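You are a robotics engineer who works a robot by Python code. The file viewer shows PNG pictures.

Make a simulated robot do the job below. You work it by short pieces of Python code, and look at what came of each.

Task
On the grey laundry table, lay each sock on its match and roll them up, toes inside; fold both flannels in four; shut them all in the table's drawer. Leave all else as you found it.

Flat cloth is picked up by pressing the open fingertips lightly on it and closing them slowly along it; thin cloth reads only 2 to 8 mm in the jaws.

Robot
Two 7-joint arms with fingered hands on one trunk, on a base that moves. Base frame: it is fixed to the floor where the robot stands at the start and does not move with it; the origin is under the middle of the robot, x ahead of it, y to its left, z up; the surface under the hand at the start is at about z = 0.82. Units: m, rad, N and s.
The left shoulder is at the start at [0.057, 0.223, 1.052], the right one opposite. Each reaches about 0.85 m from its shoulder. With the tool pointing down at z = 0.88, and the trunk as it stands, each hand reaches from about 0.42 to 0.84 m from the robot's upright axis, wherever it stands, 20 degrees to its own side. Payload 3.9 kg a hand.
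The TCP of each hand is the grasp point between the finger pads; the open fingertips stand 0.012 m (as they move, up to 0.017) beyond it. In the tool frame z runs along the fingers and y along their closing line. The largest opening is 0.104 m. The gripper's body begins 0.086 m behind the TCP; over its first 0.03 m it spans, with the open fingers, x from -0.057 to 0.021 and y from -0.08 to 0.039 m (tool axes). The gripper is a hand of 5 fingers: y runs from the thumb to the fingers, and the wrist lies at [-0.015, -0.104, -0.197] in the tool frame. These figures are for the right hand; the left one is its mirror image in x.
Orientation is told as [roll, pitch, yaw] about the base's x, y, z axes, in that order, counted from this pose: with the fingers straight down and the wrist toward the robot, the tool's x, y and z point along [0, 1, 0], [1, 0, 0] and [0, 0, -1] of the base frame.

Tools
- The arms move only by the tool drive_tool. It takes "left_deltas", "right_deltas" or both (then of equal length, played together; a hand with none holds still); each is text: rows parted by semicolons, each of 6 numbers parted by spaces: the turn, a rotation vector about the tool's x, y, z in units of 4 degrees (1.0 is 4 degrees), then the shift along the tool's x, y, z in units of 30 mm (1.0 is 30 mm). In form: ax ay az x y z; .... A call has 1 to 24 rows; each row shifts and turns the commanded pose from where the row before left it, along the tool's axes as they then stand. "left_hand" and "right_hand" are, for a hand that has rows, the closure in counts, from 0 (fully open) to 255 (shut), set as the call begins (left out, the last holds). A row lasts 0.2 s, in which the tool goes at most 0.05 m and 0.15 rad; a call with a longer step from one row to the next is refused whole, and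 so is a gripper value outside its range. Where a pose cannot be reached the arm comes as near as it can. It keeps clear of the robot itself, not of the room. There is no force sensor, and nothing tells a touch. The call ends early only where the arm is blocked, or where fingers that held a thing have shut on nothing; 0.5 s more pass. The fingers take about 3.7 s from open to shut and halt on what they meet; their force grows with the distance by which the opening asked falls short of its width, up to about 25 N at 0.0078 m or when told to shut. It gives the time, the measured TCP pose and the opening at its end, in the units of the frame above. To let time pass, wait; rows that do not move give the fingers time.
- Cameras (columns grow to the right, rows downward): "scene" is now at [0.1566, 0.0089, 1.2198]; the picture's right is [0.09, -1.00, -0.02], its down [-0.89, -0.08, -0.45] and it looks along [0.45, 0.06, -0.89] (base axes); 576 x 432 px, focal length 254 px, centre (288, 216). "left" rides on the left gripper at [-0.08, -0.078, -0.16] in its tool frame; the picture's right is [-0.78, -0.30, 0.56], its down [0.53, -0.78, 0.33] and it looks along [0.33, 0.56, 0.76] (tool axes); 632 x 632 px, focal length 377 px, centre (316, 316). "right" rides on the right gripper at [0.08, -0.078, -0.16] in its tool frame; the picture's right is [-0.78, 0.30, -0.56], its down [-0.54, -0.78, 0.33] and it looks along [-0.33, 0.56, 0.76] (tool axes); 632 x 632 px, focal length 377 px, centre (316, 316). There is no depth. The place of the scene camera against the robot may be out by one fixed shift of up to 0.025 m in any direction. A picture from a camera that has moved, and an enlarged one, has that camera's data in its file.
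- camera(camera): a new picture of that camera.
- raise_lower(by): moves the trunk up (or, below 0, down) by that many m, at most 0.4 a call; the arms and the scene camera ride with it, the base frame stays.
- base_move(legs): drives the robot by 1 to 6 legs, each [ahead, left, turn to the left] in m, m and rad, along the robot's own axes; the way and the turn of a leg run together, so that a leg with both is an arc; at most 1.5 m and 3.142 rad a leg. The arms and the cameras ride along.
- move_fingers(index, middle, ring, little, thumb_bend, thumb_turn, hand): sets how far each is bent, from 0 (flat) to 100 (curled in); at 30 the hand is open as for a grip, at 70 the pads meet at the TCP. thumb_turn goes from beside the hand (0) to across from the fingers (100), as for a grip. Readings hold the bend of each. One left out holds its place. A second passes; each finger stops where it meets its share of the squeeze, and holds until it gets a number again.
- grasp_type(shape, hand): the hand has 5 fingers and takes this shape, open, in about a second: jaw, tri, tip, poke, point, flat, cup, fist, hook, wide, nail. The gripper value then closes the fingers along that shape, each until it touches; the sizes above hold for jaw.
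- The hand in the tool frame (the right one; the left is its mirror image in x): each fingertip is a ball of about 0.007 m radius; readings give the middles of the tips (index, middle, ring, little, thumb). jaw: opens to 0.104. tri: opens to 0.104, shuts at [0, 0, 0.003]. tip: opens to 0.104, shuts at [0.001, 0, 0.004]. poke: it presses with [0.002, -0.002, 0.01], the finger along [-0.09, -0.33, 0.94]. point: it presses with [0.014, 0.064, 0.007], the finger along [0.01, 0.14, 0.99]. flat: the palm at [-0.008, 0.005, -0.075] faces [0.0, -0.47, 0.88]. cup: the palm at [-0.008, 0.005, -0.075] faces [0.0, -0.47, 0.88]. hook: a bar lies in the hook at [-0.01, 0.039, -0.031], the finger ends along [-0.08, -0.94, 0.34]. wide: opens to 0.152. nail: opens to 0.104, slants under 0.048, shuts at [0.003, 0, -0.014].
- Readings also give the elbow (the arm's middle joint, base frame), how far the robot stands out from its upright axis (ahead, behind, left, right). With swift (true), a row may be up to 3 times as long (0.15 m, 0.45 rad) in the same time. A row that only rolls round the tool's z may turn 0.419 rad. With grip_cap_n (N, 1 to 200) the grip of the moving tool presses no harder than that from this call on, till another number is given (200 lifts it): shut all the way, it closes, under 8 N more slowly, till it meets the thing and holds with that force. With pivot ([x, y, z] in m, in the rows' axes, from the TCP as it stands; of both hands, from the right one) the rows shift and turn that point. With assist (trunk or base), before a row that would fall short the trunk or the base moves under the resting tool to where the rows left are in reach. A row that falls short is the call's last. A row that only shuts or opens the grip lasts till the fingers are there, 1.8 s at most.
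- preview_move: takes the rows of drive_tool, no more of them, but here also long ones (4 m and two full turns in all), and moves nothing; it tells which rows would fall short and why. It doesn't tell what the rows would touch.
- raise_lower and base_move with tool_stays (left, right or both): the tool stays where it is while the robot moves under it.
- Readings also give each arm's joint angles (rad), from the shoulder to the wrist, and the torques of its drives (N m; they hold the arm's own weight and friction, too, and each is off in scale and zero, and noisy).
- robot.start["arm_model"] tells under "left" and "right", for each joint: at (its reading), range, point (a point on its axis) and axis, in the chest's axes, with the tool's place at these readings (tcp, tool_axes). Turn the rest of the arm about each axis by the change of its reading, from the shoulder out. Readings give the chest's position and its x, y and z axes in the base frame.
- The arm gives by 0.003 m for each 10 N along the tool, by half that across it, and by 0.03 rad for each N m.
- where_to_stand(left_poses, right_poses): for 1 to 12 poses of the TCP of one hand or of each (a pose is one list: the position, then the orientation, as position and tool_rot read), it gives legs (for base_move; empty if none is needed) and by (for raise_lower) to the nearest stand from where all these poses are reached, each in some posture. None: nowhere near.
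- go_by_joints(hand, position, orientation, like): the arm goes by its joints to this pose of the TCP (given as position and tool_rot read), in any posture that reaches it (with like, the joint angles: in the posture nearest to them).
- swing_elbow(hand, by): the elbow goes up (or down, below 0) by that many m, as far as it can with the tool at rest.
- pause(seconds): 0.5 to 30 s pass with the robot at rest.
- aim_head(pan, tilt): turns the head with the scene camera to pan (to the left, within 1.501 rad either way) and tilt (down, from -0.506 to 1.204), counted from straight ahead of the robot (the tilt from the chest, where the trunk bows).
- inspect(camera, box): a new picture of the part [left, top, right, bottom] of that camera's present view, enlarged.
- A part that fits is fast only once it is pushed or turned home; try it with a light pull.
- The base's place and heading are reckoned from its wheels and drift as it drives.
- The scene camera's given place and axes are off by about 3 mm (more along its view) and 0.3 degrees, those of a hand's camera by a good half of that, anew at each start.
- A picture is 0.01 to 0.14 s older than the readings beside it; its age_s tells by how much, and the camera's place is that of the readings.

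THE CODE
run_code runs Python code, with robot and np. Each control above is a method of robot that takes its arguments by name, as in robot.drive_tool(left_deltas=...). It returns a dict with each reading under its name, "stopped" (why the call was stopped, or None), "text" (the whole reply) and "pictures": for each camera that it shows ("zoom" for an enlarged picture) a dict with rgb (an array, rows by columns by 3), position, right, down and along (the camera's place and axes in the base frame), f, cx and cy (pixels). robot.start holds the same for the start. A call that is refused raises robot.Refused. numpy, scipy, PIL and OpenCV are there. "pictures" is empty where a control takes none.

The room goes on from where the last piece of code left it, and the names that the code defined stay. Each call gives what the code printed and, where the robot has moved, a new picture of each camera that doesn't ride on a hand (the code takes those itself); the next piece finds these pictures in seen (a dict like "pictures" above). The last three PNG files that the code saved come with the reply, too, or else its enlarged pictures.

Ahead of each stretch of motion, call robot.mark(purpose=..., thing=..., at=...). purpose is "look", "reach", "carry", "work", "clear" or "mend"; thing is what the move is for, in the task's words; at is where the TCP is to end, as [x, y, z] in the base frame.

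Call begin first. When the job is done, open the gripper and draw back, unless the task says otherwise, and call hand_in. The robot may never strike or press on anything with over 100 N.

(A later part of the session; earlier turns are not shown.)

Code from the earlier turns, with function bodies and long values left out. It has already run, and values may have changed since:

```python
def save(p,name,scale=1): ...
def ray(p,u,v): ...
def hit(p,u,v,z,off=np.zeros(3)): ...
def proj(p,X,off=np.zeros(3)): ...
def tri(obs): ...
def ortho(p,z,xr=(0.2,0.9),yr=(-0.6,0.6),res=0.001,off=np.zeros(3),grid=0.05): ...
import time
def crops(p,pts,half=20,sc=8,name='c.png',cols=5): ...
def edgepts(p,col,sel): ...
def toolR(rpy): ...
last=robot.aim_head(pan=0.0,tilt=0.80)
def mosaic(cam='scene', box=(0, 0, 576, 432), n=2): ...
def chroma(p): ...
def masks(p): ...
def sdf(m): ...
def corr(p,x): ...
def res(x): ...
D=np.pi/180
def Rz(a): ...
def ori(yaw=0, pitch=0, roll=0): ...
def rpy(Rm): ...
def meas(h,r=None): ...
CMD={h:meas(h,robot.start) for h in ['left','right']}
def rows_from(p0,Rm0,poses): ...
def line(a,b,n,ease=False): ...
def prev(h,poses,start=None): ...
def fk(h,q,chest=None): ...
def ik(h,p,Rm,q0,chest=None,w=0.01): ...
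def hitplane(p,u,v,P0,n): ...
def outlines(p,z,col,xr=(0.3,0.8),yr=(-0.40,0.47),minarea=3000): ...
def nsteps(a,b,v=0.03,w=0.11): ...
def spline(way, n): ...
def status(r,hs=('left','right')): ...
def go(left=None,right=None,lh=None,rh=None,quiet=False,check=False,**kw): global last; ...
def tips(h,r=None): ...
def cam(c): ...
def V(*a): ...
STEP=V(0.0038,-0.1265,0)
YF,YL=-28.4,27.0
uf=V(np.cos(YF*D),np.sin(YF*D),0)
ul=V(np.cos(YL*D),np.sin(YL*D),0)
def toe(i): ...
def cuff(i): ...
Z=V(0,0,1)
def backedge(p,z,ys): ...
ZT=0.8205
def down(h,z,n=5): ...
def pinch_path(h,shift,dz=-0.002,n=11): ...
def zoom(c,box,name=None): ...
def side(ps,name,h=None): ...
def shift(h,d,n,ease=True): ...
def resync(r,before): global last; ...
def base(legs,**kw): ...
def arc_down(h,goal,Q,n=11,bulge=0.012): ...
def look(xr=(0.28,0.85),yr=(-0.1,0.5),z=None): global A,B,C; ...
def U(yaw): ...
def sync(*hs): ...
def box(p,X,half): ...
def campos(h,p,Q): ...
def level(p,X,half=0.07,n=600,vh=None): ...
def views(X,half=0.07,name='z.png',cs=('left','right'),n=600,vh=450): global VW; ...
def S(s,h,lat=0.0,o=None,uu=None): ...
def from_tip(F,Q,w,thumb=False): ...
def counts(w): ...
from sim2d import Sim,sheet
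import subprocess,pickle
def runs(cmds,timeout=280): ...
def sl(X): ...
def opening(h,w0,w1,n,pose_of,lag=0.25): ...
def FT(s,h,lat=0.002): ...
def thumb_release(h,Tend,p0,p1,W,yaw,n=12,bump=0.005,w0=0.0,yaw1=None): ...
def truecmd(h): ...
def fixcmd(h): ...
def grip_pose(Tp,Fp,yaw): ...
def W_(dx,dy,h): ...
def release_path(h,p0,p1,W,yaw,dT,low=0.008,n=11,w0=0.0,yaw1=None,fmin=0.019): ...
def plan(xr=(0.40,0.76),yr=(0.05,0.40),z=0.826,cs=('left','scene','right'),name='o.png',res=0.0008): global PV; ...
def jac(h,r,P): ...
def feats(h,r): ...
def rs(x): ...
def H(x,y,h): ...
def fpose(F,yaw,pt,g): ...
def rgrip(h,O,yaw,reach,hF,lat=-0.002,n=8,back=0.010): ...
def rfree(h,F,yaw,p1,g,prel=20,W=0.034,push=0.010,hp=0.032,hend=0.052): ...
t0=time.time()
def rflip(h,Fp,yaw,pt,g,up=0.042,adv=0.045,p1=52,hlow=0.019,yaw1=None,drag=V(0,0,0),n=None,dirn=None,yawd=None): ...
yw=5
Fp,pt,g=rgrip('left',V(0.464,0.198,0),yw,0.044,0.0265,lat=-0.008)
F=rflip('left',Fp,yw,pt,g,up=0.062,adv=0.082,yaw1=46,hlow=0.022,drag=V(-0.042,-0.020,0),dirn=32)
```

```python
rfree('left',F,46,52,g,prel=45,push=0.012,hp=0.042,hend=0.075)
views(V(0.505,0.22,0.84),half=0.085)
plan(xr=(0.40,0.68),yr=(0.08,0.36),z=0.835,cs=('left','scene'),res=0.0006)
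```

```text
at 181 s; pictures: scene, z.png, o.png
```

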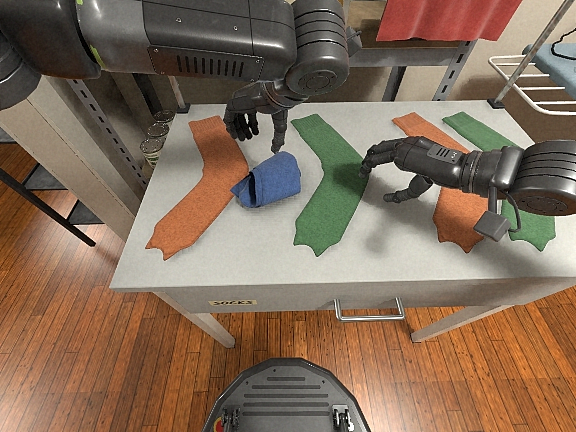

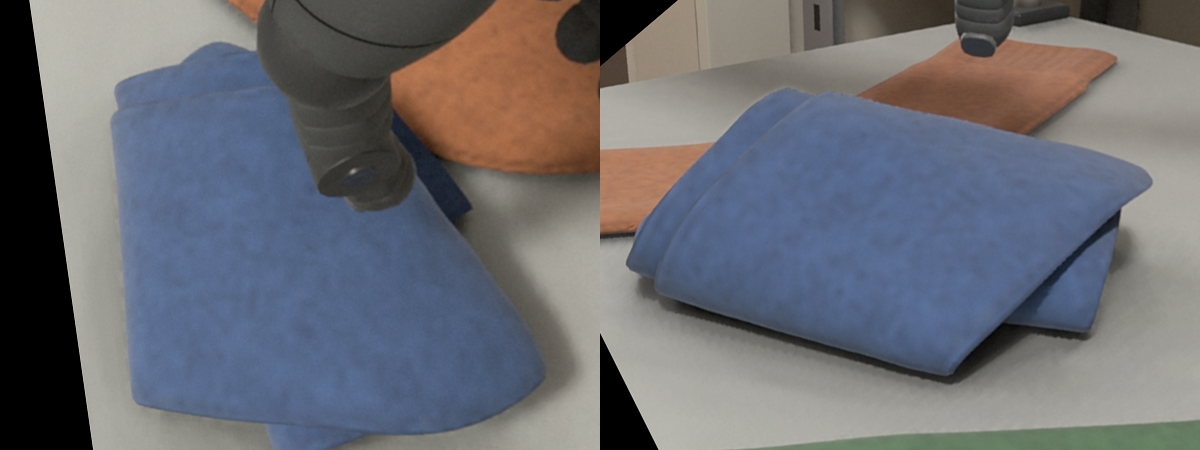

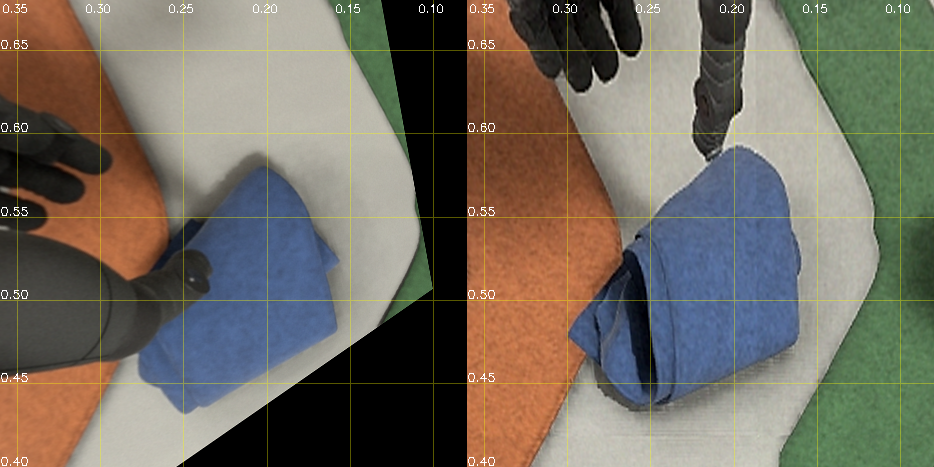

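```python
sync()
dy=0.175
gL=toe(1)+uf*0.0165; gR=cuff(1)-ul*0.0165
robot.mark(purpose='reach',thing='left orange sock',at=list(gL+Z*0.834))
off=V(0,-dy,0)
pl=spline([CMD['left'],(V(0.47,0.25,0.905),ori(10,0)),(gL+off+Z*0.875,ori(YF,-1.5))],17)
pr=spline([CMD['right'],(V(0.53,0.04,0.90),ori(42,-20)),(V(0.63,0.13,0.90),ori(32,-6)),(gR+off+V(-0.01,0,0.875),ori(YL,3))],17)
print(robot.preview_move(left_deltas=rows_from(*CMD['left'],pl),right_deltas=rows_from(*CMD['right'],pr))['text'])
go(pl,pr,counts(0.036),counts(0.036),check=True)
base([[0,dy,0]])
plan(xr=(0.28,0.80),yr=(0.15,0.50),z=0.824,res=0.0009)
```

```text
every row is in reach
left fingertips at the last pose, as now bent (base frame): [[0.387, 0.203, 0.871], [0.395, 0.217, 0.871], [0.403, 0.233, 0.875], [0.412, 0.245, 0.887], [0.336, 0.237, 0.871]]
right fingertips at the last pose, as now bent (base frame): [[0.719, 0.234, 0.87], [0.727, 0.219, 0.87], [0.735, 0.205, 0.874], [0.744, 0.192, 0.886], [0.666, 0.2, 0.874]]
left pos [0.3639 0.2221 0.8746] err mm [-0.  -0.1 -0.4] rot err deg 0.15 rpy [ -0.1  -1.5 -28.3] w 0.0367 bend [56.0, 57.0, 56.0, 56.0, 56.0, 100.0] q [2.061, 0.576, -1.808, 2.44, 1.012, -1.225, 1.527] tq [13.16, -1.42, 5.51, -2.13, -0.82, 0.05, 0.14]
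right pos [0.6949 0.2146 0.8746] err mm [ 0.2  1.1 -0.4] rot err deg 0.12 rpy [ 0.1  3.  27. ] w 0.0347 bend [57.0, 56.0, 56.0, 56.0, 57.0, 100.0] q [1.939, 0.037, -1.976, 0.813, -1.321, 0.859, -2.829] tq [27.68, 1.82, 3.35, -4.2, -0.15, -0.6, 0.13]
base [-0.0027, 0.3648, 0.007] None [0.3641, 0.396, 0.8746] [0.6952, 0.3899, 0.875]
at 188 s; pictures: scene, o.png
```

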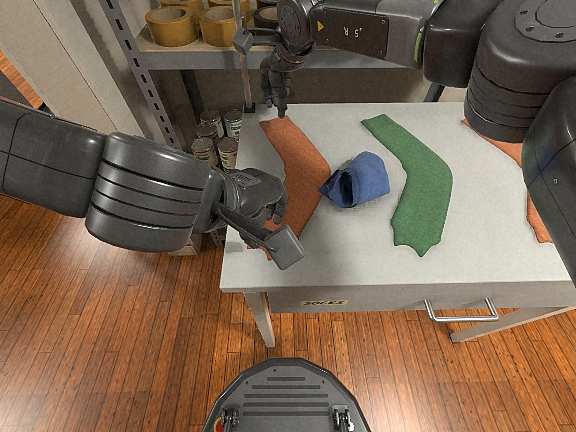

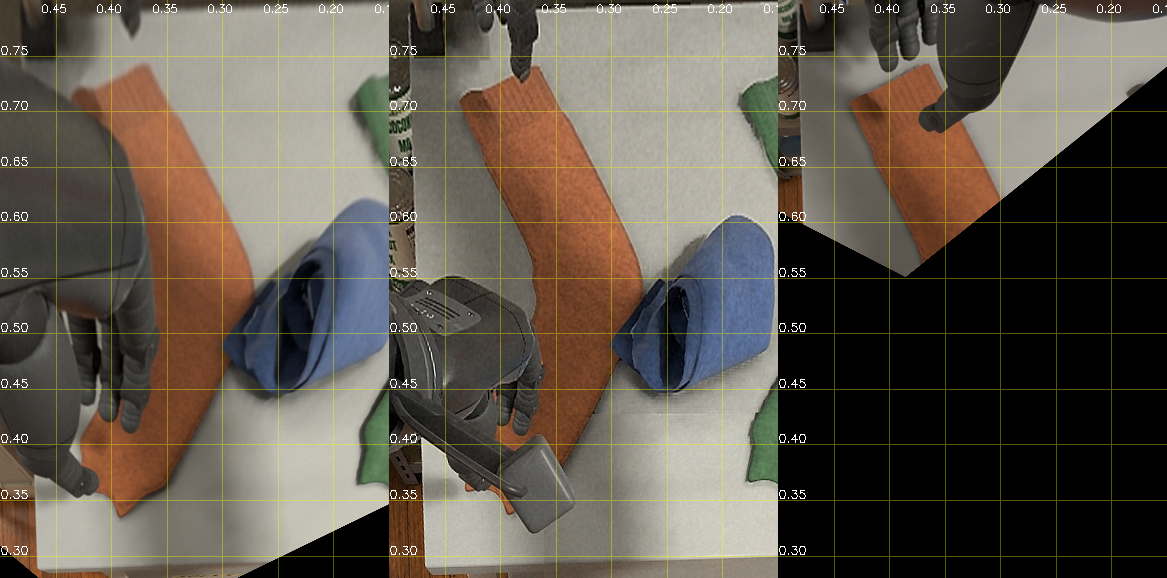

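```python
views(V(0.495,0.24,0.84),half=0.07,cs=('scene','left'),name='z0.png')
def take_ends(T_,C_,w=0.036):
    gL=T_+uf*(w/2-0.001); gR=C_-ul*(w/2-0.001)
    QL=ori(YF,-2.0); QR=ori(YL,3.0)
    pl=spline([CMD['left'],(gL+Z*0.850,QL),(gL+Z*0.8315,QL)],6); pr=spline([CMD['right'],(gR+Z*0.850,QR),(gR+Z*0.8318,QR)],6)
    go(pl,pr,check=True,quiet=True)
    go(pinch_path('left',uf*(w/2-0.002),dz=0,n=8),pinch_path('right',-ul*(w/2-0.002),dz=0,n=8),255,255)
    return {h:CMD[h][0].copy() for h in CMD}
sync()
T1=V(0.354,0.404,0); C1=V(0.724,0.401,0)
G0=take_ends(T1,C1)
robot.mark(purpose='carry',thing='left orange sock',at=list(G0['left']+4*STEP))
go(line(CMD['left'],(G0['left']+V(0.0,0,0.035),ori(YF,8)),5),line(CMD['right'],(G0['right']+V(-0.006,0,0.035),ori(YL,-8)),5),check=True)
a=zoom('left',[220,280,480,540]); b=zoom('right',[150,260,410,520]); side([a,b],'z.png',h=450)
```

```text
left pos [0.3833 0.3868 0.8333] err mm [ 0.3 -1.5  1.8] rot err deg 0.27 rpy [  0.1  -2.1 -28.2] w 0.0 bend [70.0, 71.0, 72.0, 72.0, 70.0, 100.0] q [1.957, 0.541, -1.88, 2.372, 0.85, -1.201, 1.541] tq [12.87, -1.4, 3.87, -1.14, -0.04, -0.07, 0.01]
right pos [0.6944 0.3854 0.8338] err mm [-0.2 -0.6  2. ] rot err deg 0.24 rpy [ 0.1  3.  27.2] w 0.0 bend [67.0, 70.0, 72.0, 72.0, 70.0, 100.0] q [1.887, 0.045, -2.0, 0.836, -1.363, 0.794, -2.8] tq [23.7, 1.08, 2.91, -3.53, -0.08, -0.4, 0.08]
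left pos [0.3825 0.3868 0.8667] err mm [-0.5 -1.5  0.2] rot err deg 0.23 rpy [  0.    7.8 -28.3] w 0.0 bend [71.0, 71.0, 72.0, 72.0, 70.0, 100.0] q [2.063, 0.51, -1.813, 2.25, 1.236, -1.176, 1.347] tq [14.74, -0.96, 5.93, -2.51, -0.7, 0.18, 0.1]
right pos [0.6884 0.3848 0.867 ] err mm [-0.2 -1.2  0.2] rot err deg 0.23 rpy [-0.1 -8.  27.2] w 0.0 bend [67.0, 70.0, 72.0, 72.0, 70.0, 100.0] q [1.997, 0.171, -2.08, 1.152, -1.623, 0.583, -2.447] tq [26.1, 2.04, 4.32, -5.14, -0.2, -0.48, 0.09]
at 194 s; pictures: scene, z0.png, z.png
```

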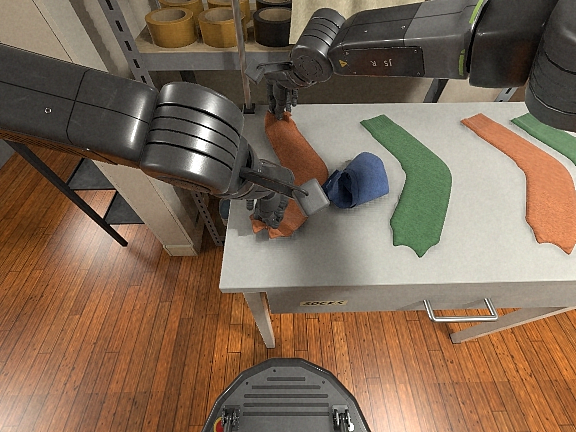

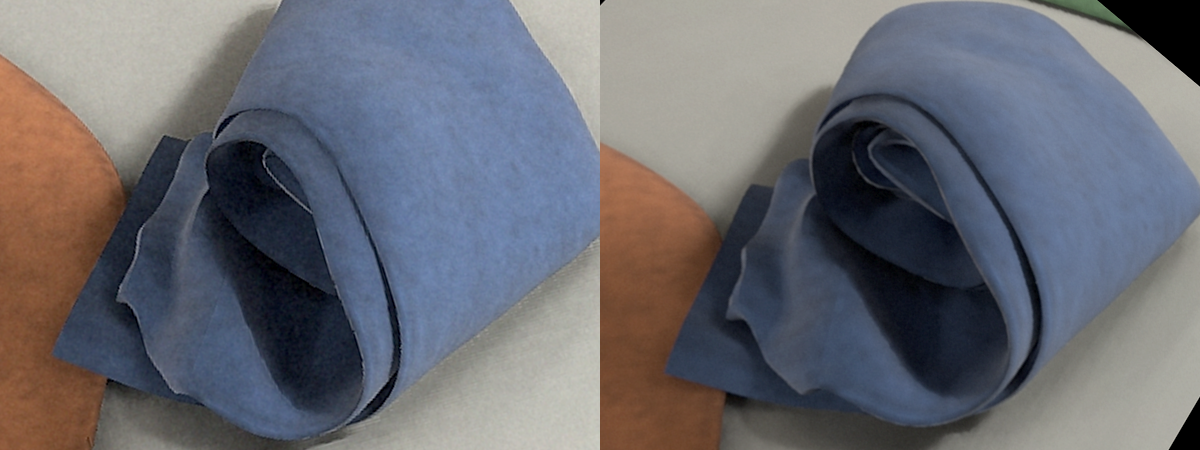

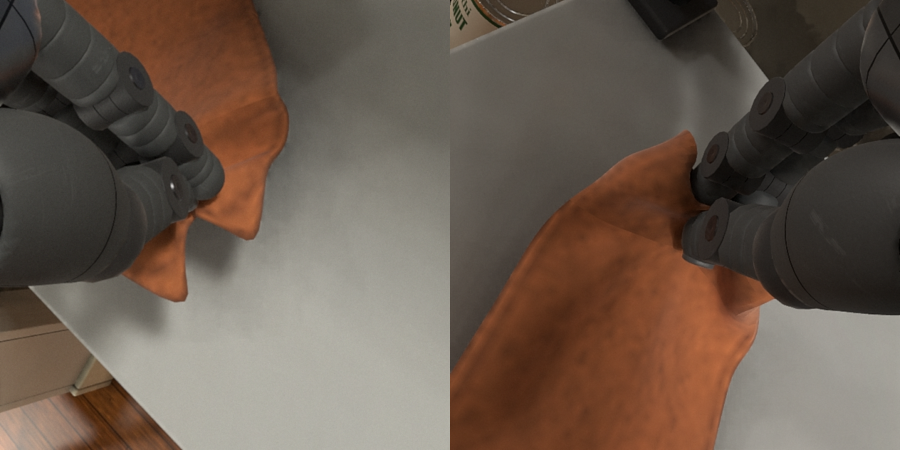

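```python
pl=line(CMD['left'],(V(0.362,0.387,0.995),ori(YF,10)),8,True); pr=line(CMD['right'],(V(0.670,0.385,0.995),ori(YL,-20)),8,True)
go(pl,pr,check=True)
A=cam('left');B=cam('right');C=cam('scene'); side([A,B],'lr.png',h=500)
```

```text
left pos [0.3616 0.3856 0.9954] err mm [-0.4 -1.4  0.4] rot err deg 0.35 rpy [  0.2  10.1 -28.1] w 0.0 bend [71.0, 70.0, 71.0, 71.0, 70.0, 100.0] q [2.307, 0.518, -1.59, 2.145, 1.696, -1.333, 1.175] tq [12.87, -1.22, 5.38, -4.55, -0.55, 0.27, 0.03]
right pos [0.6693 0.3832 0.9954] err mm [-0.7 -1.8  0.4] rot err deg 0.33 rpy [  0.2 -20.3  26.9] w 0.0 bend [67.0, 70.0, 72.0, 72.0, 70.0, 100.0] q [2.244, 0.297, -2.063, 1.415, -1.827, 0.557, -2.155] tq [23.16, 0.99, 4.67, -6.06, -0.35, -0.51, 0.09]
at 196 s; pictures: scene, lr.png
```

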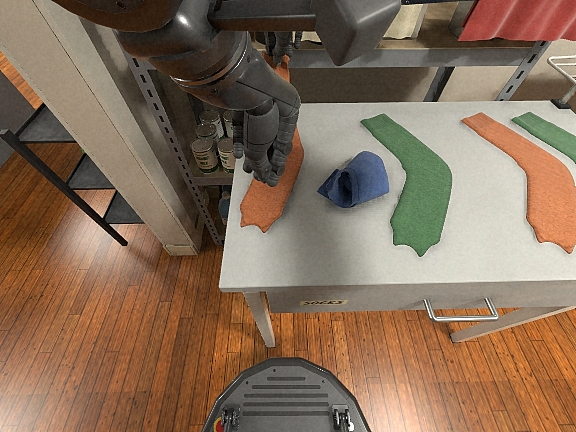

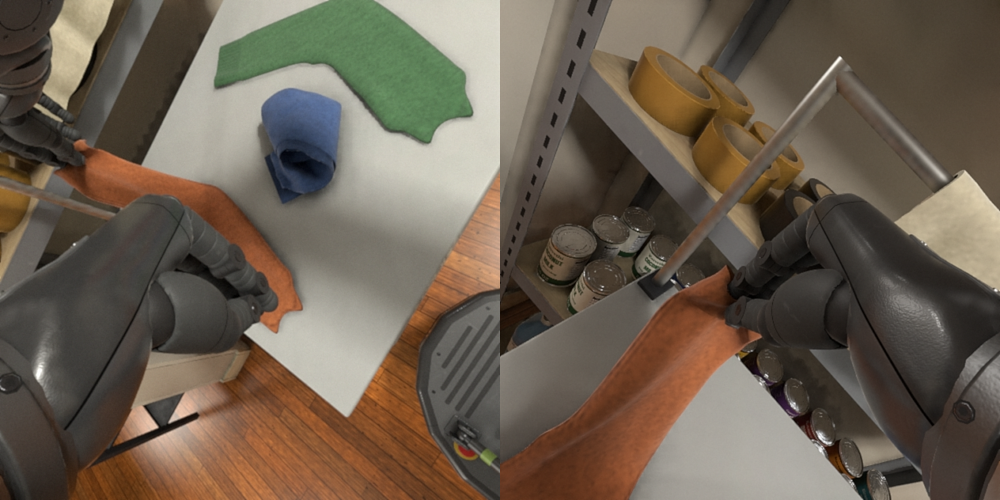

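```python
plan(xr=(0.36,0.66),yr=(0.28,0.50),z=0.824,cs=('left','scene'),res=0.0006)
```

```text
at 196 s; pictures: o.png
```

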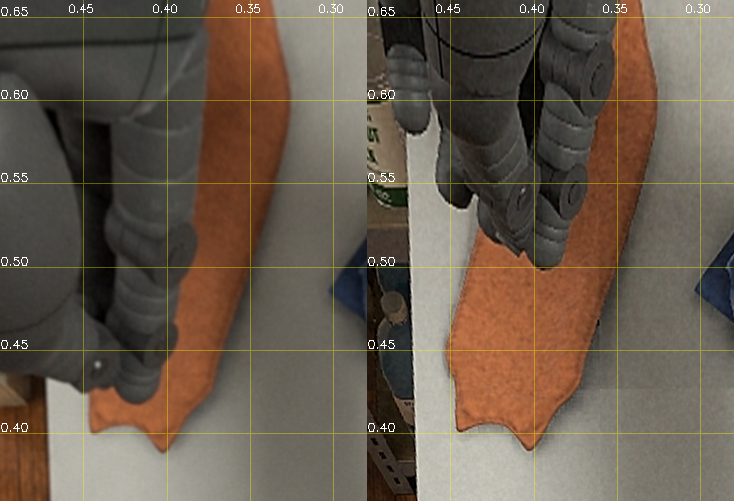

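```python
Tn=V(0.404,0.421,0); un=U(-15.5); w=0.052
gL=Tn+un*(0.008+0.007+w/2); QL=ori(-15.5,-0.7)
robot.mark(purpose='mend',thing='toe of the left orange sock',at=list(gL+Z*0.833))
go(spline([CMD['left'],(gL+Z*0.87,QL),(gL+Z*0.8318,QL)],11),lh=counts(w),check=True,quiet=True)
go(pinch_path('left',un*0.012,dz=0,n=11),lh=255)
robot.mark(purpose='carry',thing='left orange sock',at=list(T1+uf*0.066+4*STEP+Z*0.845))
go(spline([CMD['left'],(V(0.435,0.40,0.88),ori(-20,0)),(V(0.398,0.378,0.99),ori(YF,3))],10),check=True)
A=cam('left');B=cam('right');C=cam('scene'); side([A,B],'lr.png',h=500)
```

```text
left pos [0.4547 0.4056 0.8333] err mm [-0.4 -1.2  1.5] rot err deg 0.35 rpy [ -0.1  -0.8 -15.8] w 0.0 bend [68.0, 71.0, 72.0, 72.0, 70.0, 100.0] q [1.97, 0.539, -1.902, 2.161, 0.93, -1.182, 1.541] tq [14.4, -1.33, 4.95, -1.59, -0.25, 0.04, -0.01]
left pos [0.3974 0.3767 0.9907] err mm [-0.6 -1.3  0.7] rot err deg 0.26 rpy [ -0.2   3.1 -28.5] w 0.0 bend [68.0, 71.0, 72.0, 72.0, 70.0, 100.0] q [2.278, 0.532, -1.627, 2.136, 1.539, -1.251, 1.18] tq [13.91, -1.27, 5.79, -4.32, -0.57, 0.32, 0.04]
at 204 s; pictures: scene, lr.png
```

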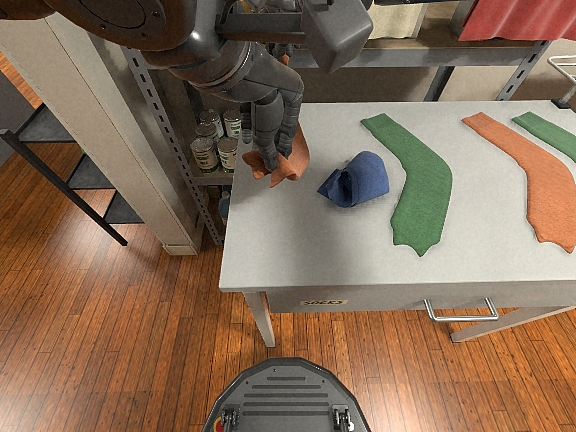

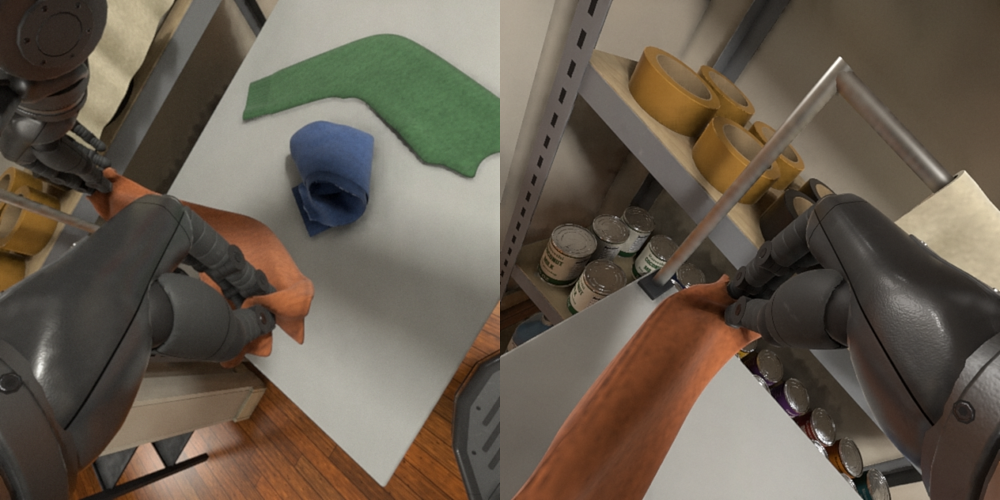

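```python
X,e=tri([ray(A,352,300),ray(C,310,157)]); print(X,e, hit(A,352,300,0.88),hit(C,310,157,0.88))
sx,sy,sh=last['robot x, y, heading']
def base_to(x,y,th=0.0,**kw):
    sx,sy,sh=last['robot x, y, heading']; d=V(x-sx,y-sy,0); dth=th-sh
    l=Rz(-(sh+dth/2))@d
    return base([[float(l[0]),float(l[1]),float(dth)]],**kw)
if X[2]>0.878:
    base_to(sx+0.012,sy-0.506-0.048,0.007)
    plan(xr=(0.28,0.82),yr=(-0.40,0.0),z=0.824,res=0.0009)
```

```text
[0.42568806 0.3302901  0.96985896] [np.float64(8.790543273572996e-05), np.float64(8.790543273563174e-05)] [0.48703755 0.32600859 0.88      ] [0.52423088 0.31974919 0.88      ]
base [0.0079, -0.1914, 0.01] None [0.4104, -0.1779, 0.9904] [0.6822, -0.1694, 0.9954]
at 208 s; pictures: scene, o.png
```

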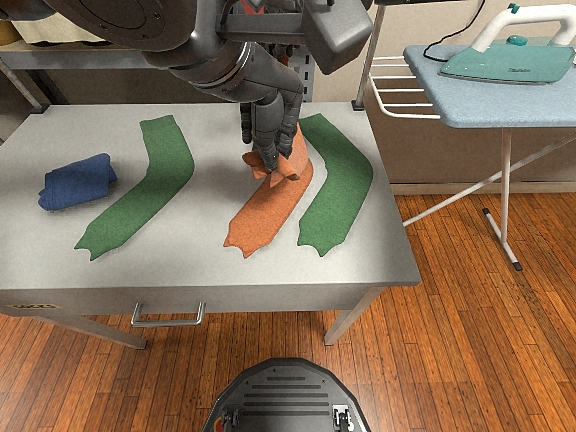

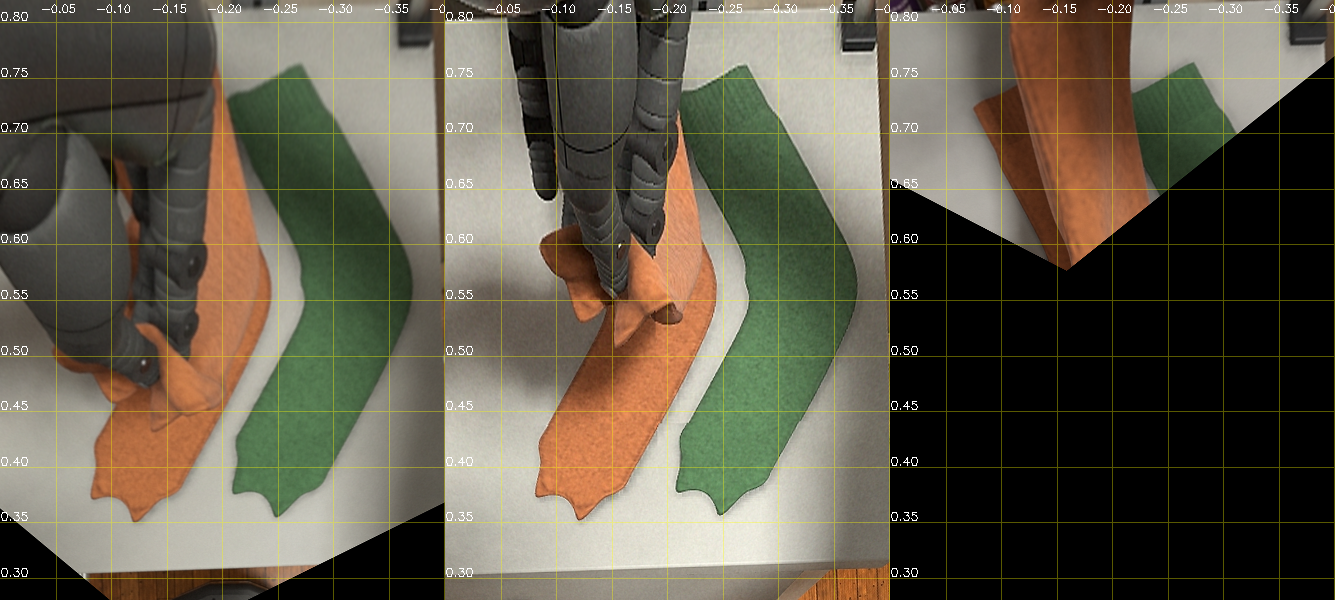

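```python
def tpose(Tp,yaw,pt,g):
    Q=ori(yaw,pt); return (Tp+Q@V(0,g/2+0.007,-0.003),Q)
def lay_ends(T_,C_,mt,mc,over=0.066,h=0.022,pl_=25,pr_=-25):
    Fl=T_+uf*mt+Z*(ZT+h); Tr=C_-ul*mc+Z*(ZT+h)
    eL=fpose(Fl,YF,pl_,0); eR=tpose(Tr,YL,pr_,0)
    def path(hh,e,yaw,p_end):
        p0=rpy(CMD[hh][1])[1]/D
        return spline([CMD[hh],(V(e[0][0],e[0][1]-over,ZT+0.118),ori(yaw,p0+(p_end-p0)*0.35)),(V(e[0][0],e[0][1]-over*0.42,ZT+0.075),ori(yaw,p0+(p_end-p0)*0.7)),e],14)
    go(path('left',eL,YF,pl_),path('right',eR,YL,pr_),check=True)
    return Fl,Tr
def let_ends(Fl,Tr,pl_=25,pr_=-25,WL=0.05,WR=0.04,n=9):
    wl=lambda i,W:min(W,max(0.002*i,0.028*(0.2*i-0.1)))
    go([fpose(Fl+Z*0.001*i,YF,pl_,wl(i,WL)) for i in range(1,n+1)],[tpose(Tr+Z*0.001*i,YL,pr_,wl(i,WR)) for i in range(1,n+1)],counts(WL),counts(WR),quiet=True)
T5=V(0.370,-0.106,0); C5=V(0.739,-0.110,0)
Fl,Tr=lay_ends(T5,C5,0.074,0.044)
plan(xr=(0.32,0.80),yr=(-0.32,0.0),z=0.826,res=0.0009)
```

```text
left pos [ 0.4303 -0.1383  0.8493] err mm [-0.7  0.7  0.2] rot err deg 0.31 rpy [ -0.2  25.2 -28.3] w 0.0 bend [68.0, 70.0, 72.0, 72.0, 70.0, 100.0] q [2.002, 0.478, -1.813, 1.923, 1.585, -1.253, 0.937] tq [16.73, -0.79, 6.5, -2.12, -0.21, 0.22, 0.09]
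right pos [ 0.7039 -0.1267  0.8492] err mm [-0.4  1.   1. ] rot err deg 0.46 rpy [  0.3 -25.4  26.9] w 0.0 bend [67.0, 70.0, 72.0, 72.0, 70.0, 100.0] q [1.833, 0.222, -1.955, 1.321, -2.562, 0.56, -1.719] tq [24.88, 1.01, 4.87, -2.75, -0.51, -0.23, 0.15]
at 212 s; pictures: scene, o.png
```

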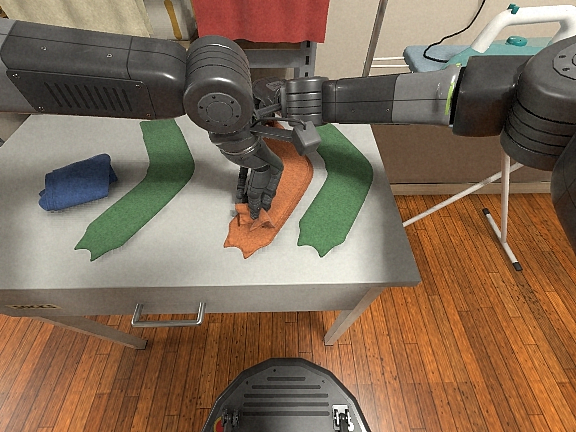

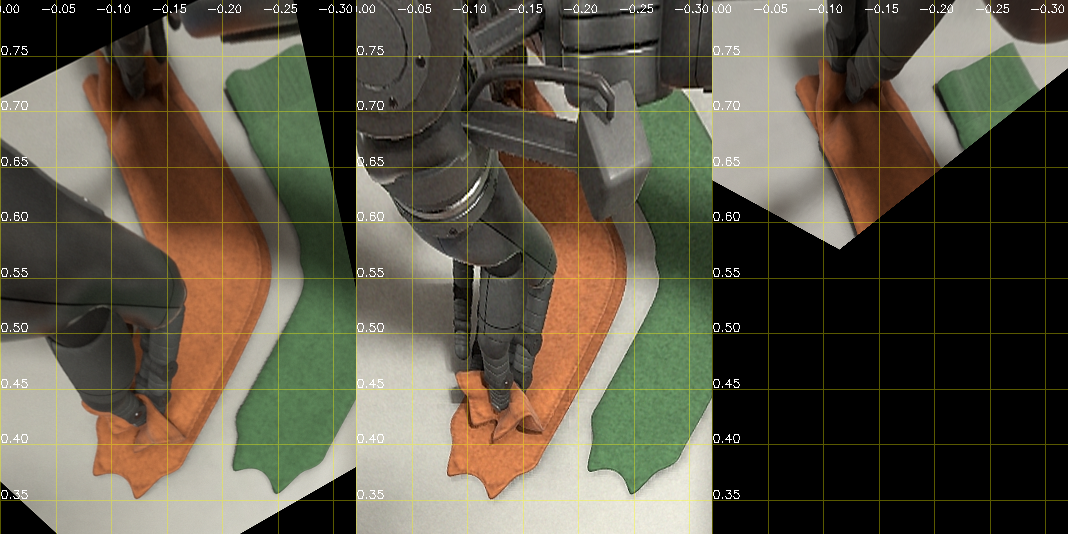

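```python
robot.mark(purpose='clear',thing='left orange sock',at=list(CMD['left'][0]+Z*0.04))
let_ends(Fl,Tr)
def rel(x,y,z):
    sx,sy,sh=last['robot x, y, heading']; return V(sx,sy,0)+Rz(sh)@V(x,y,z)
pl=spline([CMD['left'],(CMD['left'][0]+V(0.008,-0.004,0.02),ori(YF,18)),(V(0.435,-0.135,0.895),ori(YF,3))],14)
pr=spline([CMD['right'],(CMD['right'][0]+V(-0.008,-0.012,0.03),ori(YL+2,-25)),(V(0.60,-0.27,0.90),ori(40,-26)),(rel(0.47,-0.15,0.868),ori(50,-27))],14)
go(pl,pr,check=True)
plan(xr=(0.30,0.80),yr=(-0.30,0.0),z=0.826,res=0.0008,cs=('left','scene'))
views(V(0.39,-0.115,0.83),half=0.06,cs=('left','right'))
```

```text
left pos [ 0.434  -0.1351  0.8951] err mm [-1.  -0.1  0.1] rot err deg 0.3 rpy [ -0.3   2.9 -28.4] w 0.0498 bend [50.0, 51.0, 51.0, 51.0, 51.0, 100.0] q [2.087, 0.663, -1.787, 2.22, 1.244, -1.122, 1.175] tq [14.64, -1.61, 6.19, -2.65, -0.65, 0.36, 0.07]
right pos [ 0.4784 -0.3343  0.8669] err mm [-0.7  0.2 -1.1] rot err deg 0.24 rpy [ -0.1 -27.2  50. ] w 0.0399 bend [54.0, 55.0, 55.0, 54.0, 54.0, 100.0] q [2.117, 1.208, -2.225, 2.224, -2.335, 0.178, -2.409] tq [12.72, -3.32, 4.83, -0.41, -0.14, -0.69, 0.18]
at 218 s; pictures: scene, o.png, z.png
```

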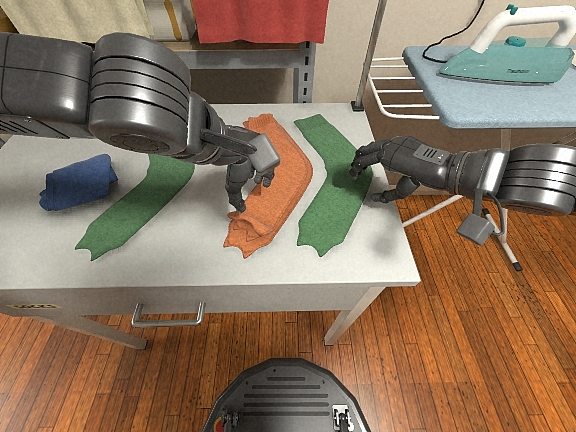

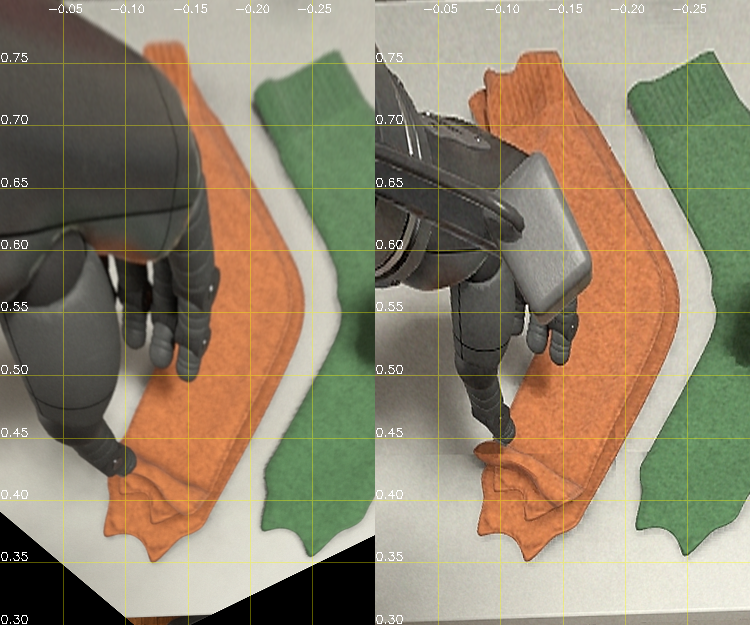

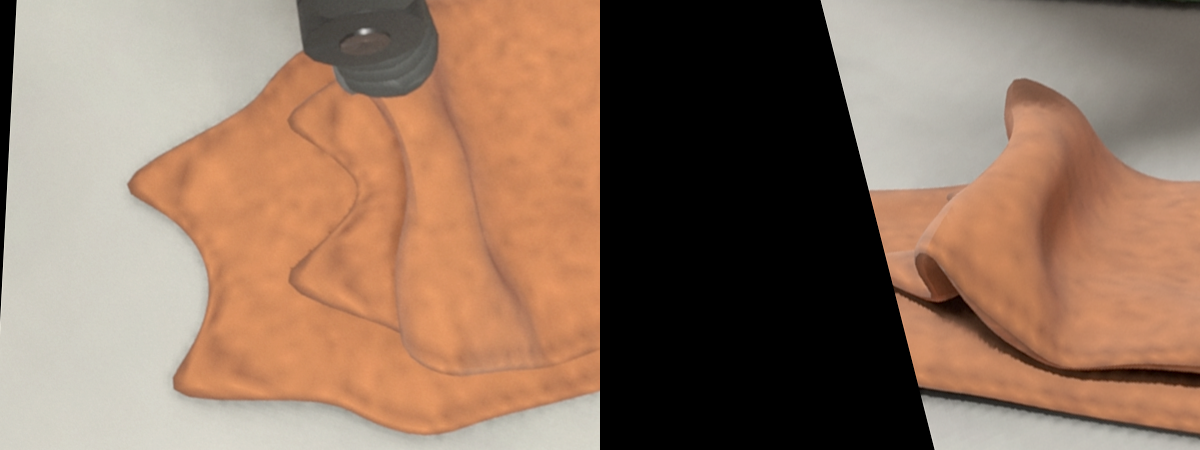

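```python
sync('left'); T0=T5.copy(); yw=YF; u=uf
w0,w1=0.036,0.076; Q=ori(yw,0.3); la=0.004
c=S(0.042+0.007+w0/2,0.0142,la)
robot.mark(purpose='work',thing='toe of the top orange sock',at=list(c-u*0.018))
go(spline([CMD['left'],(c+Z*0.03-u*0.006,Q),(c,Q)],7),lh=counts(w0),check=True)
go(line(CMD['left'],(c-u*0.017,Q),8),lh=counts(w1))
print([sl(t) for t in tips('left')])
views(S(0.04,0.01),half=0.06)
```

```text
left pos [ 0.4308 -0.1338  0.8351] err mm [-0.   0.5  0.4] rot err deg 0.27 rpy [  0.    0.6 -28.4] w 0.0358 bend [57.0, 56.0, 56.0, 56.0, 56.0, 100.0] q [1.955, 0.665, -1.881, 2.271, 0.963, -1.08, 1.304] tq [13.76, -1.53, 5.68, -1.07, -0.67, 0.17, 0.11]
left pos [ 0.4161 -0.1258  0.8357] err mm [0.2 0.5 1. ] rot err deg 0.22 rpy [  0.    0.5 -28.4] w 0.0745 bend [41.0, 41.0, 41.0, 41.0, 41.0, 99.0] q [1.955, 0.698, -1.88, 2.332, 0.944, -1.103, 1.325] tq [13.95, -1.12, 5.49, -1.19, -0.42, 0.19, 0.05]
[array([ 0.093, -0.001,  0.011]), array([0.094, 0.016, 0.012]), array([0.095, 0.032, 0.014]), array([0.095, 0.048, 0.029]), array([0.004, 0.004, 0.013])]
at 222 s; pictures: scene, z.png
```

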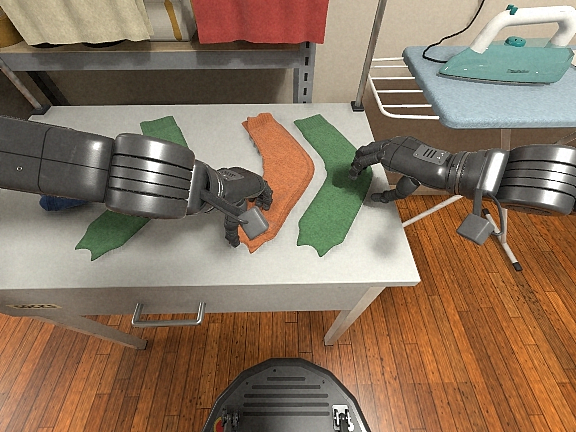

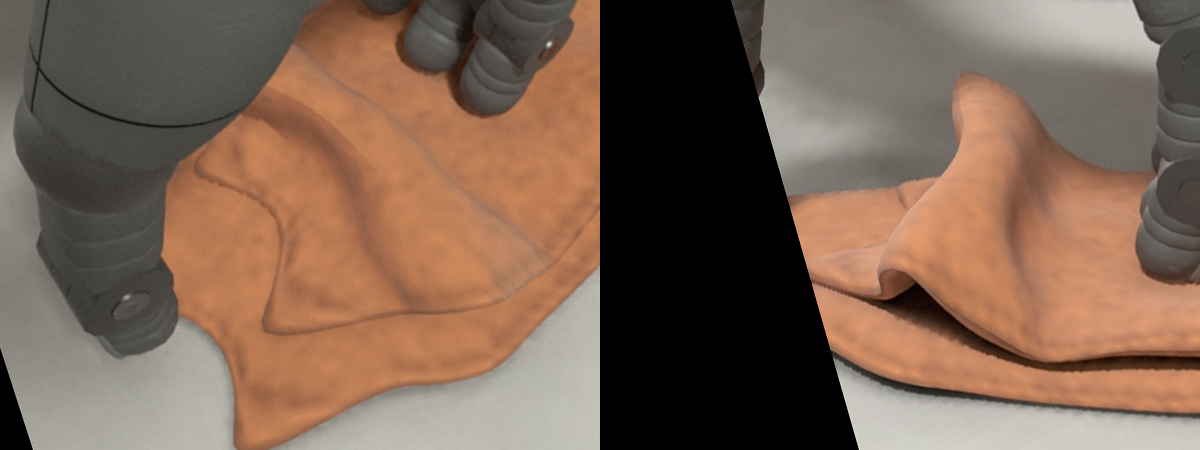

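```python
Fpin=S(0.094,0.0103,la); w0=0.043
P=[fpose(Fpin+Z*0.004,yw,p,w) for p,w in zip([4,7,8,8,7,5],[0.0745,0.07,0.064,0.058,0.052,0.046])]+[fpose(Fpin+Z*0.002,yw,2,w0),fpose(Fpin,yw,-1.0,w0)]
go(P,lh=counts(w0),quiet=True)
print([sl(t) for t in tips('left')])
go(line(CMD['left'],fpose(Fpin,yw,-0.7,0.071),7),lh=counts(0.075))
print([sl(t) for t in tips('left')])
views(S(0.04,0.01),half=0.06)
```

```text
[array([ 0.094, -0.002,  0.01 ]), array([0.095, 0.015, 0.011]), array([0.094, 0.033, 0.014]), array([0.096, 0.048, 0.027]), array([0.036, 0.004, 0.01 ])]
left pos [ 0.4176 -0.1257  0.8343] err mm [0.4 1.3 0. ] rot err deg 0.26 rpy [  0.1  -0.9 -28.5] w 0.074 bend [42.0, 41.0, 41.0, 42.0, 42.0, 99.0] q [1.95, 0.705, -1.892, 2.342, 0.897, -1.094, 1.346] tq [13.05, -0.84, 5.4, -0.83, -0.59, 0.1, 0.13]
[array([ 0.096, -0.001,  0.011]), array([0.095, 0.016, 0.01 ]), array([0.096, 0.033, 0.014]), array([0.098, 0.048, 0.029]), array([0.006, 0.005, 0.01 ])]
at 227 s; pictures: scene, z.png
```

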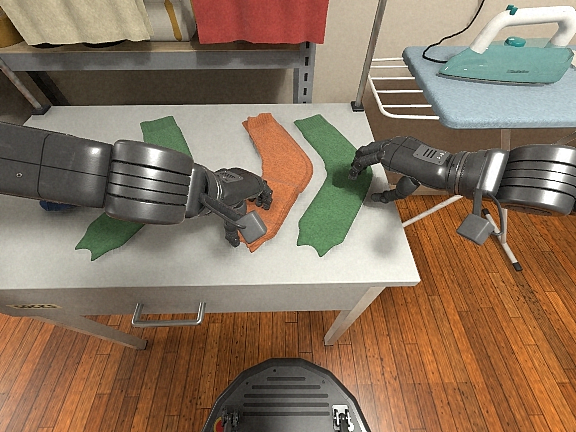

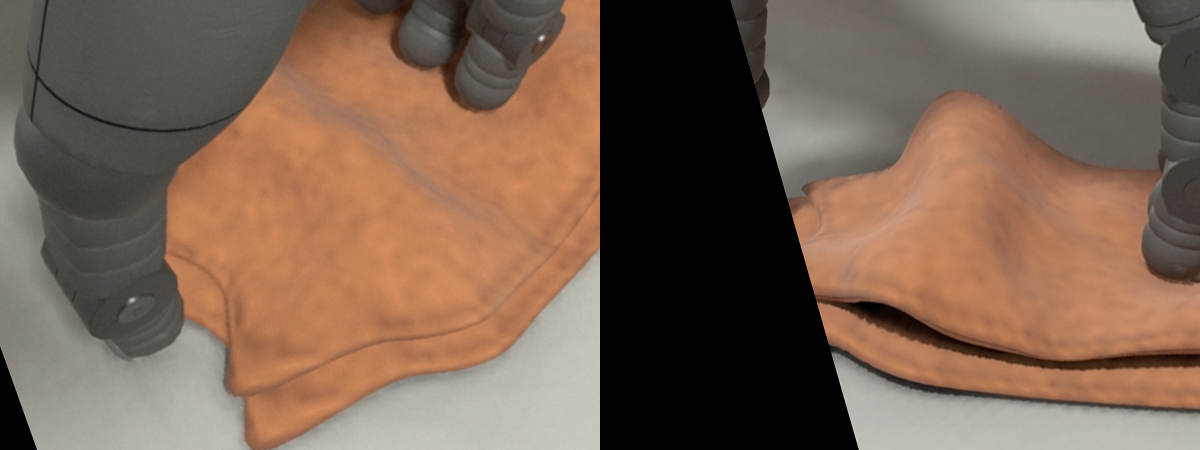

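```python
import os
names=[k for k,v in globals().items() if callable(v) and getattr(v,'__module__',None) in ('__main__',None) and hasattr(v,'__code__')]
print(os.listdir('.'))
print(names)
plan(xr=(0.27,0.82),yr=(-0.42,0.48),cs=('scene',),name='o.png',res=0.0008)
c=cam('scene'); save(c,'s.png') if 'save' in globals() else None
```

```text
['exp8.py', 'now.json', 'mL.png', '.link', 'sim2d.py', 'r.png', 'mR.png', 'e1_0.6.pk', 'exp3.py', '.new', 'o0.832.png', 'o0.826.png', 'c0.png', '.mark', 'exp6.py', 'exp9.py', 'o0.png', 'c2.png', 's.png', 'z0.png', 'exp1.py', 'lr.png', 'e1_a.pk', 'e1_b.pk', '.shown', 'e1_0.35.pk', 'z1.png', 'f0.pk', 'o1.png', 'exp4.py', 'e1_0.55.pk', 'l.png', 'z.png', 'e1_0.45.pk', 'exp7.py', 'exp2.py', 'printed.txt', 'c1.png', '__pycache__', 'o2.png', 'pics', 'exp5.py', 'z2.png', 'o0.838.png', 'sim.png', 'o.png', 'e1_0.3.pk', 'm.png', 'mS0.png']
['save', 'ray', 'hit', 'proj', 'tri', 'ortho', 'crops', 'masks', 'edgepts', 'res', 'toolR', 'mosaic', 'chroma', 'sdf', 'sel', 'corr', 'Rz', 'ori', 'rpy', 'meas', 'rows_from', 'line', 'prev', 'fk', 'ik', 'hitplane', 'outlines', 'nsteps', 'spline', 'status', 'go', 'tips', 'cam', 'V', 'toe', 'cuff', 'backedge', 'down', 'pinch_path', 'zoom', 'side', 'shift', 'resync', 'base', 'arc_down', 'look', 'U', 'sync', 'box', 'views', 'campos', 'level', 'S', 'from_tip', 'counts', 'runs', 'sl', 'opening', 'FT', 'thumb_release', 'truecmd', 'fixcmd', 'grip_pose', 'W_', 'release_path', 'plan', 'jac', 'feats', 'rs', 'H', 'fpose', 'rgrip', 'rflip', 'rfree', 'take_ends', 'base_to', 'tpose', 'lay_ends', 'let_ends', 'rel']
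at 227 s; pictures: o.png, s.png
```

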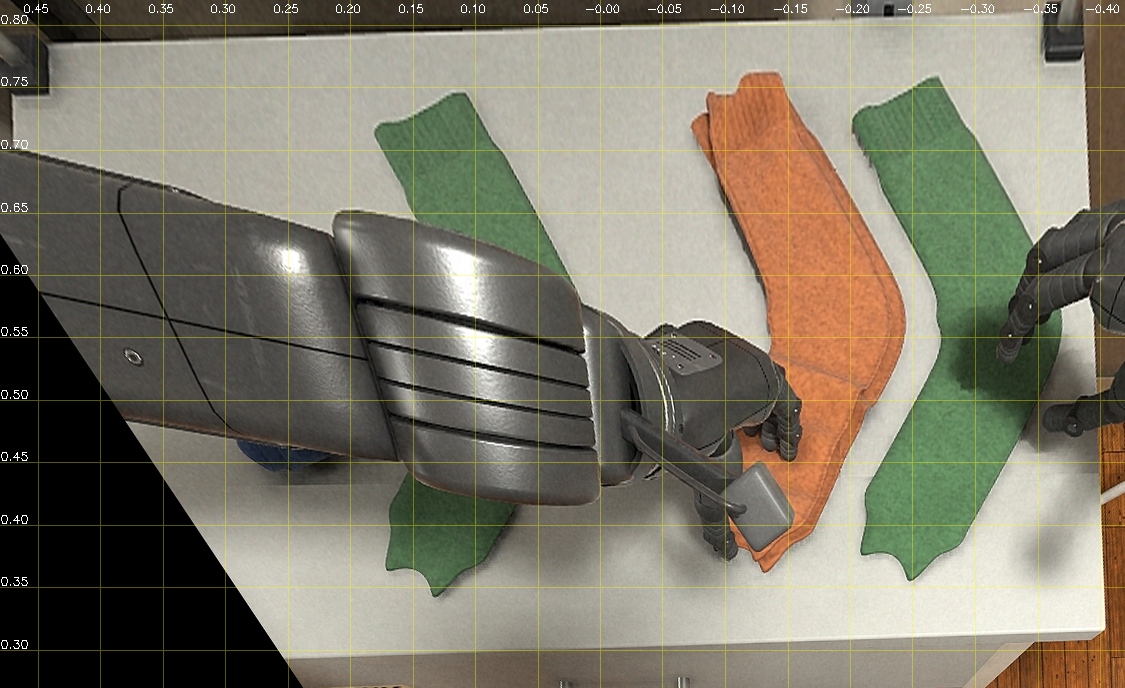

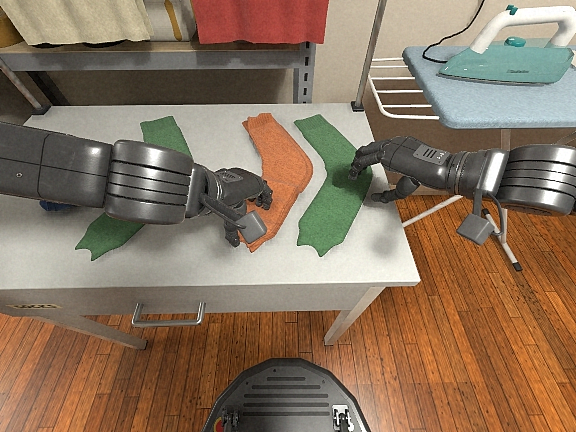

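```python
side([cam('left'),cam('right')],'lr.png')
status(last)
print(last['text'][:2500])
print(STEP,uf,ul,T0)
```

```text
left pos [ 0.4176 -0.1257  0.8343] err mm [0.4 1.3 0. ] rot err deg 0.26 rpy [  0.1  -0.9 -28.5] w 0.074 bend [42.0, 41.0, 41.0, 42.0, 42.0, 99.0] q [1.95, 0.705, -1.892, 2.342, 0.897, -1.094, 1.346] tq [13.05, -0.84, 5.4, -0.83, -0.59, 0.1, 0.13]
right pos [ 0.4784 -0.3342  0.8671] err mm [-0.7  0.3 -0.9] rot err deg 0.24 rpy [ -0.1 -27.2  50. ] w 0.0399 bend [54.0, 55.0, 55.0, 54.0, 54.0, 100.0] q [2.114, 1.208, -2.224, 2.224, -2.337, 0.178, -2.407] tq [12.96, -2.67, 4.31, -0.29, -0.08, -0.66, 0.17]
time_s: 226.5
left_position: [0.4176, -0.1257, 0.8343]
left_tool_rot: [0.002, -0.016, -0.497]
left_width: 0.074
left_shape: jaw
left_bend: [42.0, 41.0, 41.0, 42.0, 42.0, 99.0]
left_fingertips: [[-0.0064, 0.0444, 0.0037], [0.0107, 0.044, 0.0044], [0.0278, 0.0446, 0.0004], [0.043, 0.0465, -0.0142], [0.0, -0.0457, 0.003]]
left_joint angles: [1.95, 0.705, -1.892, 2.342, 0.897, -1.094, 1.346]
left_joint torques: [13.05, -0.84, 5.4, -0.83, -0.59, 0.1, 0.13]
left_elbow: [0.317, 0.233, 1.104]
right_position: [0.4784, -0.3342, 0.8671]
right_tool_rot: [-0.002, -0.475, 0.873]
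right_width: 0.0399
right_shape: jaw
right_bend: [54.0, 55.0, 55.0, 54.0, 54.0, 100.0]
right_fingertips: [[0.006, 0.0266, 0.0042], [-0.0112, 0.0269, 0.0047], [-0.0265, 0.0263, 0.0007], [-0.0428, 0.0305, -0.0124], [0.0006, -0.0274, 0.003]]
right_joint angles: [2.114, 1.208, -2.224, 2.224, -2.337, 0.178, -2.407]
right_joint torques: [12.96, -2.67, 4.31, -0.29, -0.08, -0.66, 0.17]
right_elbow: [0.197, -0.713, 1.091]
left joints allow a turn about the tool's z of: [4.014, -1.745]
trunk travel left (down, up): [-0.176, 0.215]
robot x, y, heading: [0.0076, -0.1892, 0.01]
stands out: [0.53, 0.42, 0.49, 0.6]
chest position: [0.027, -0.1919, 1.0596]
chest axes: [[0.9864, 0.0114, -0.1639], [-0.0115, 0.9999, 0.0007], [0.1639, 0.0012, 0.9865]]
head pan, tilt: [-0.002, 0.798]
[ 0.0038 -0.1265  0.    ] [ 0.87964857 -0.47562421  0.        ] [0.89100652 0.4539905  0.        ] [ 0.37  -0.106  0.   ]
at 227 s; pictures: lr.png
```

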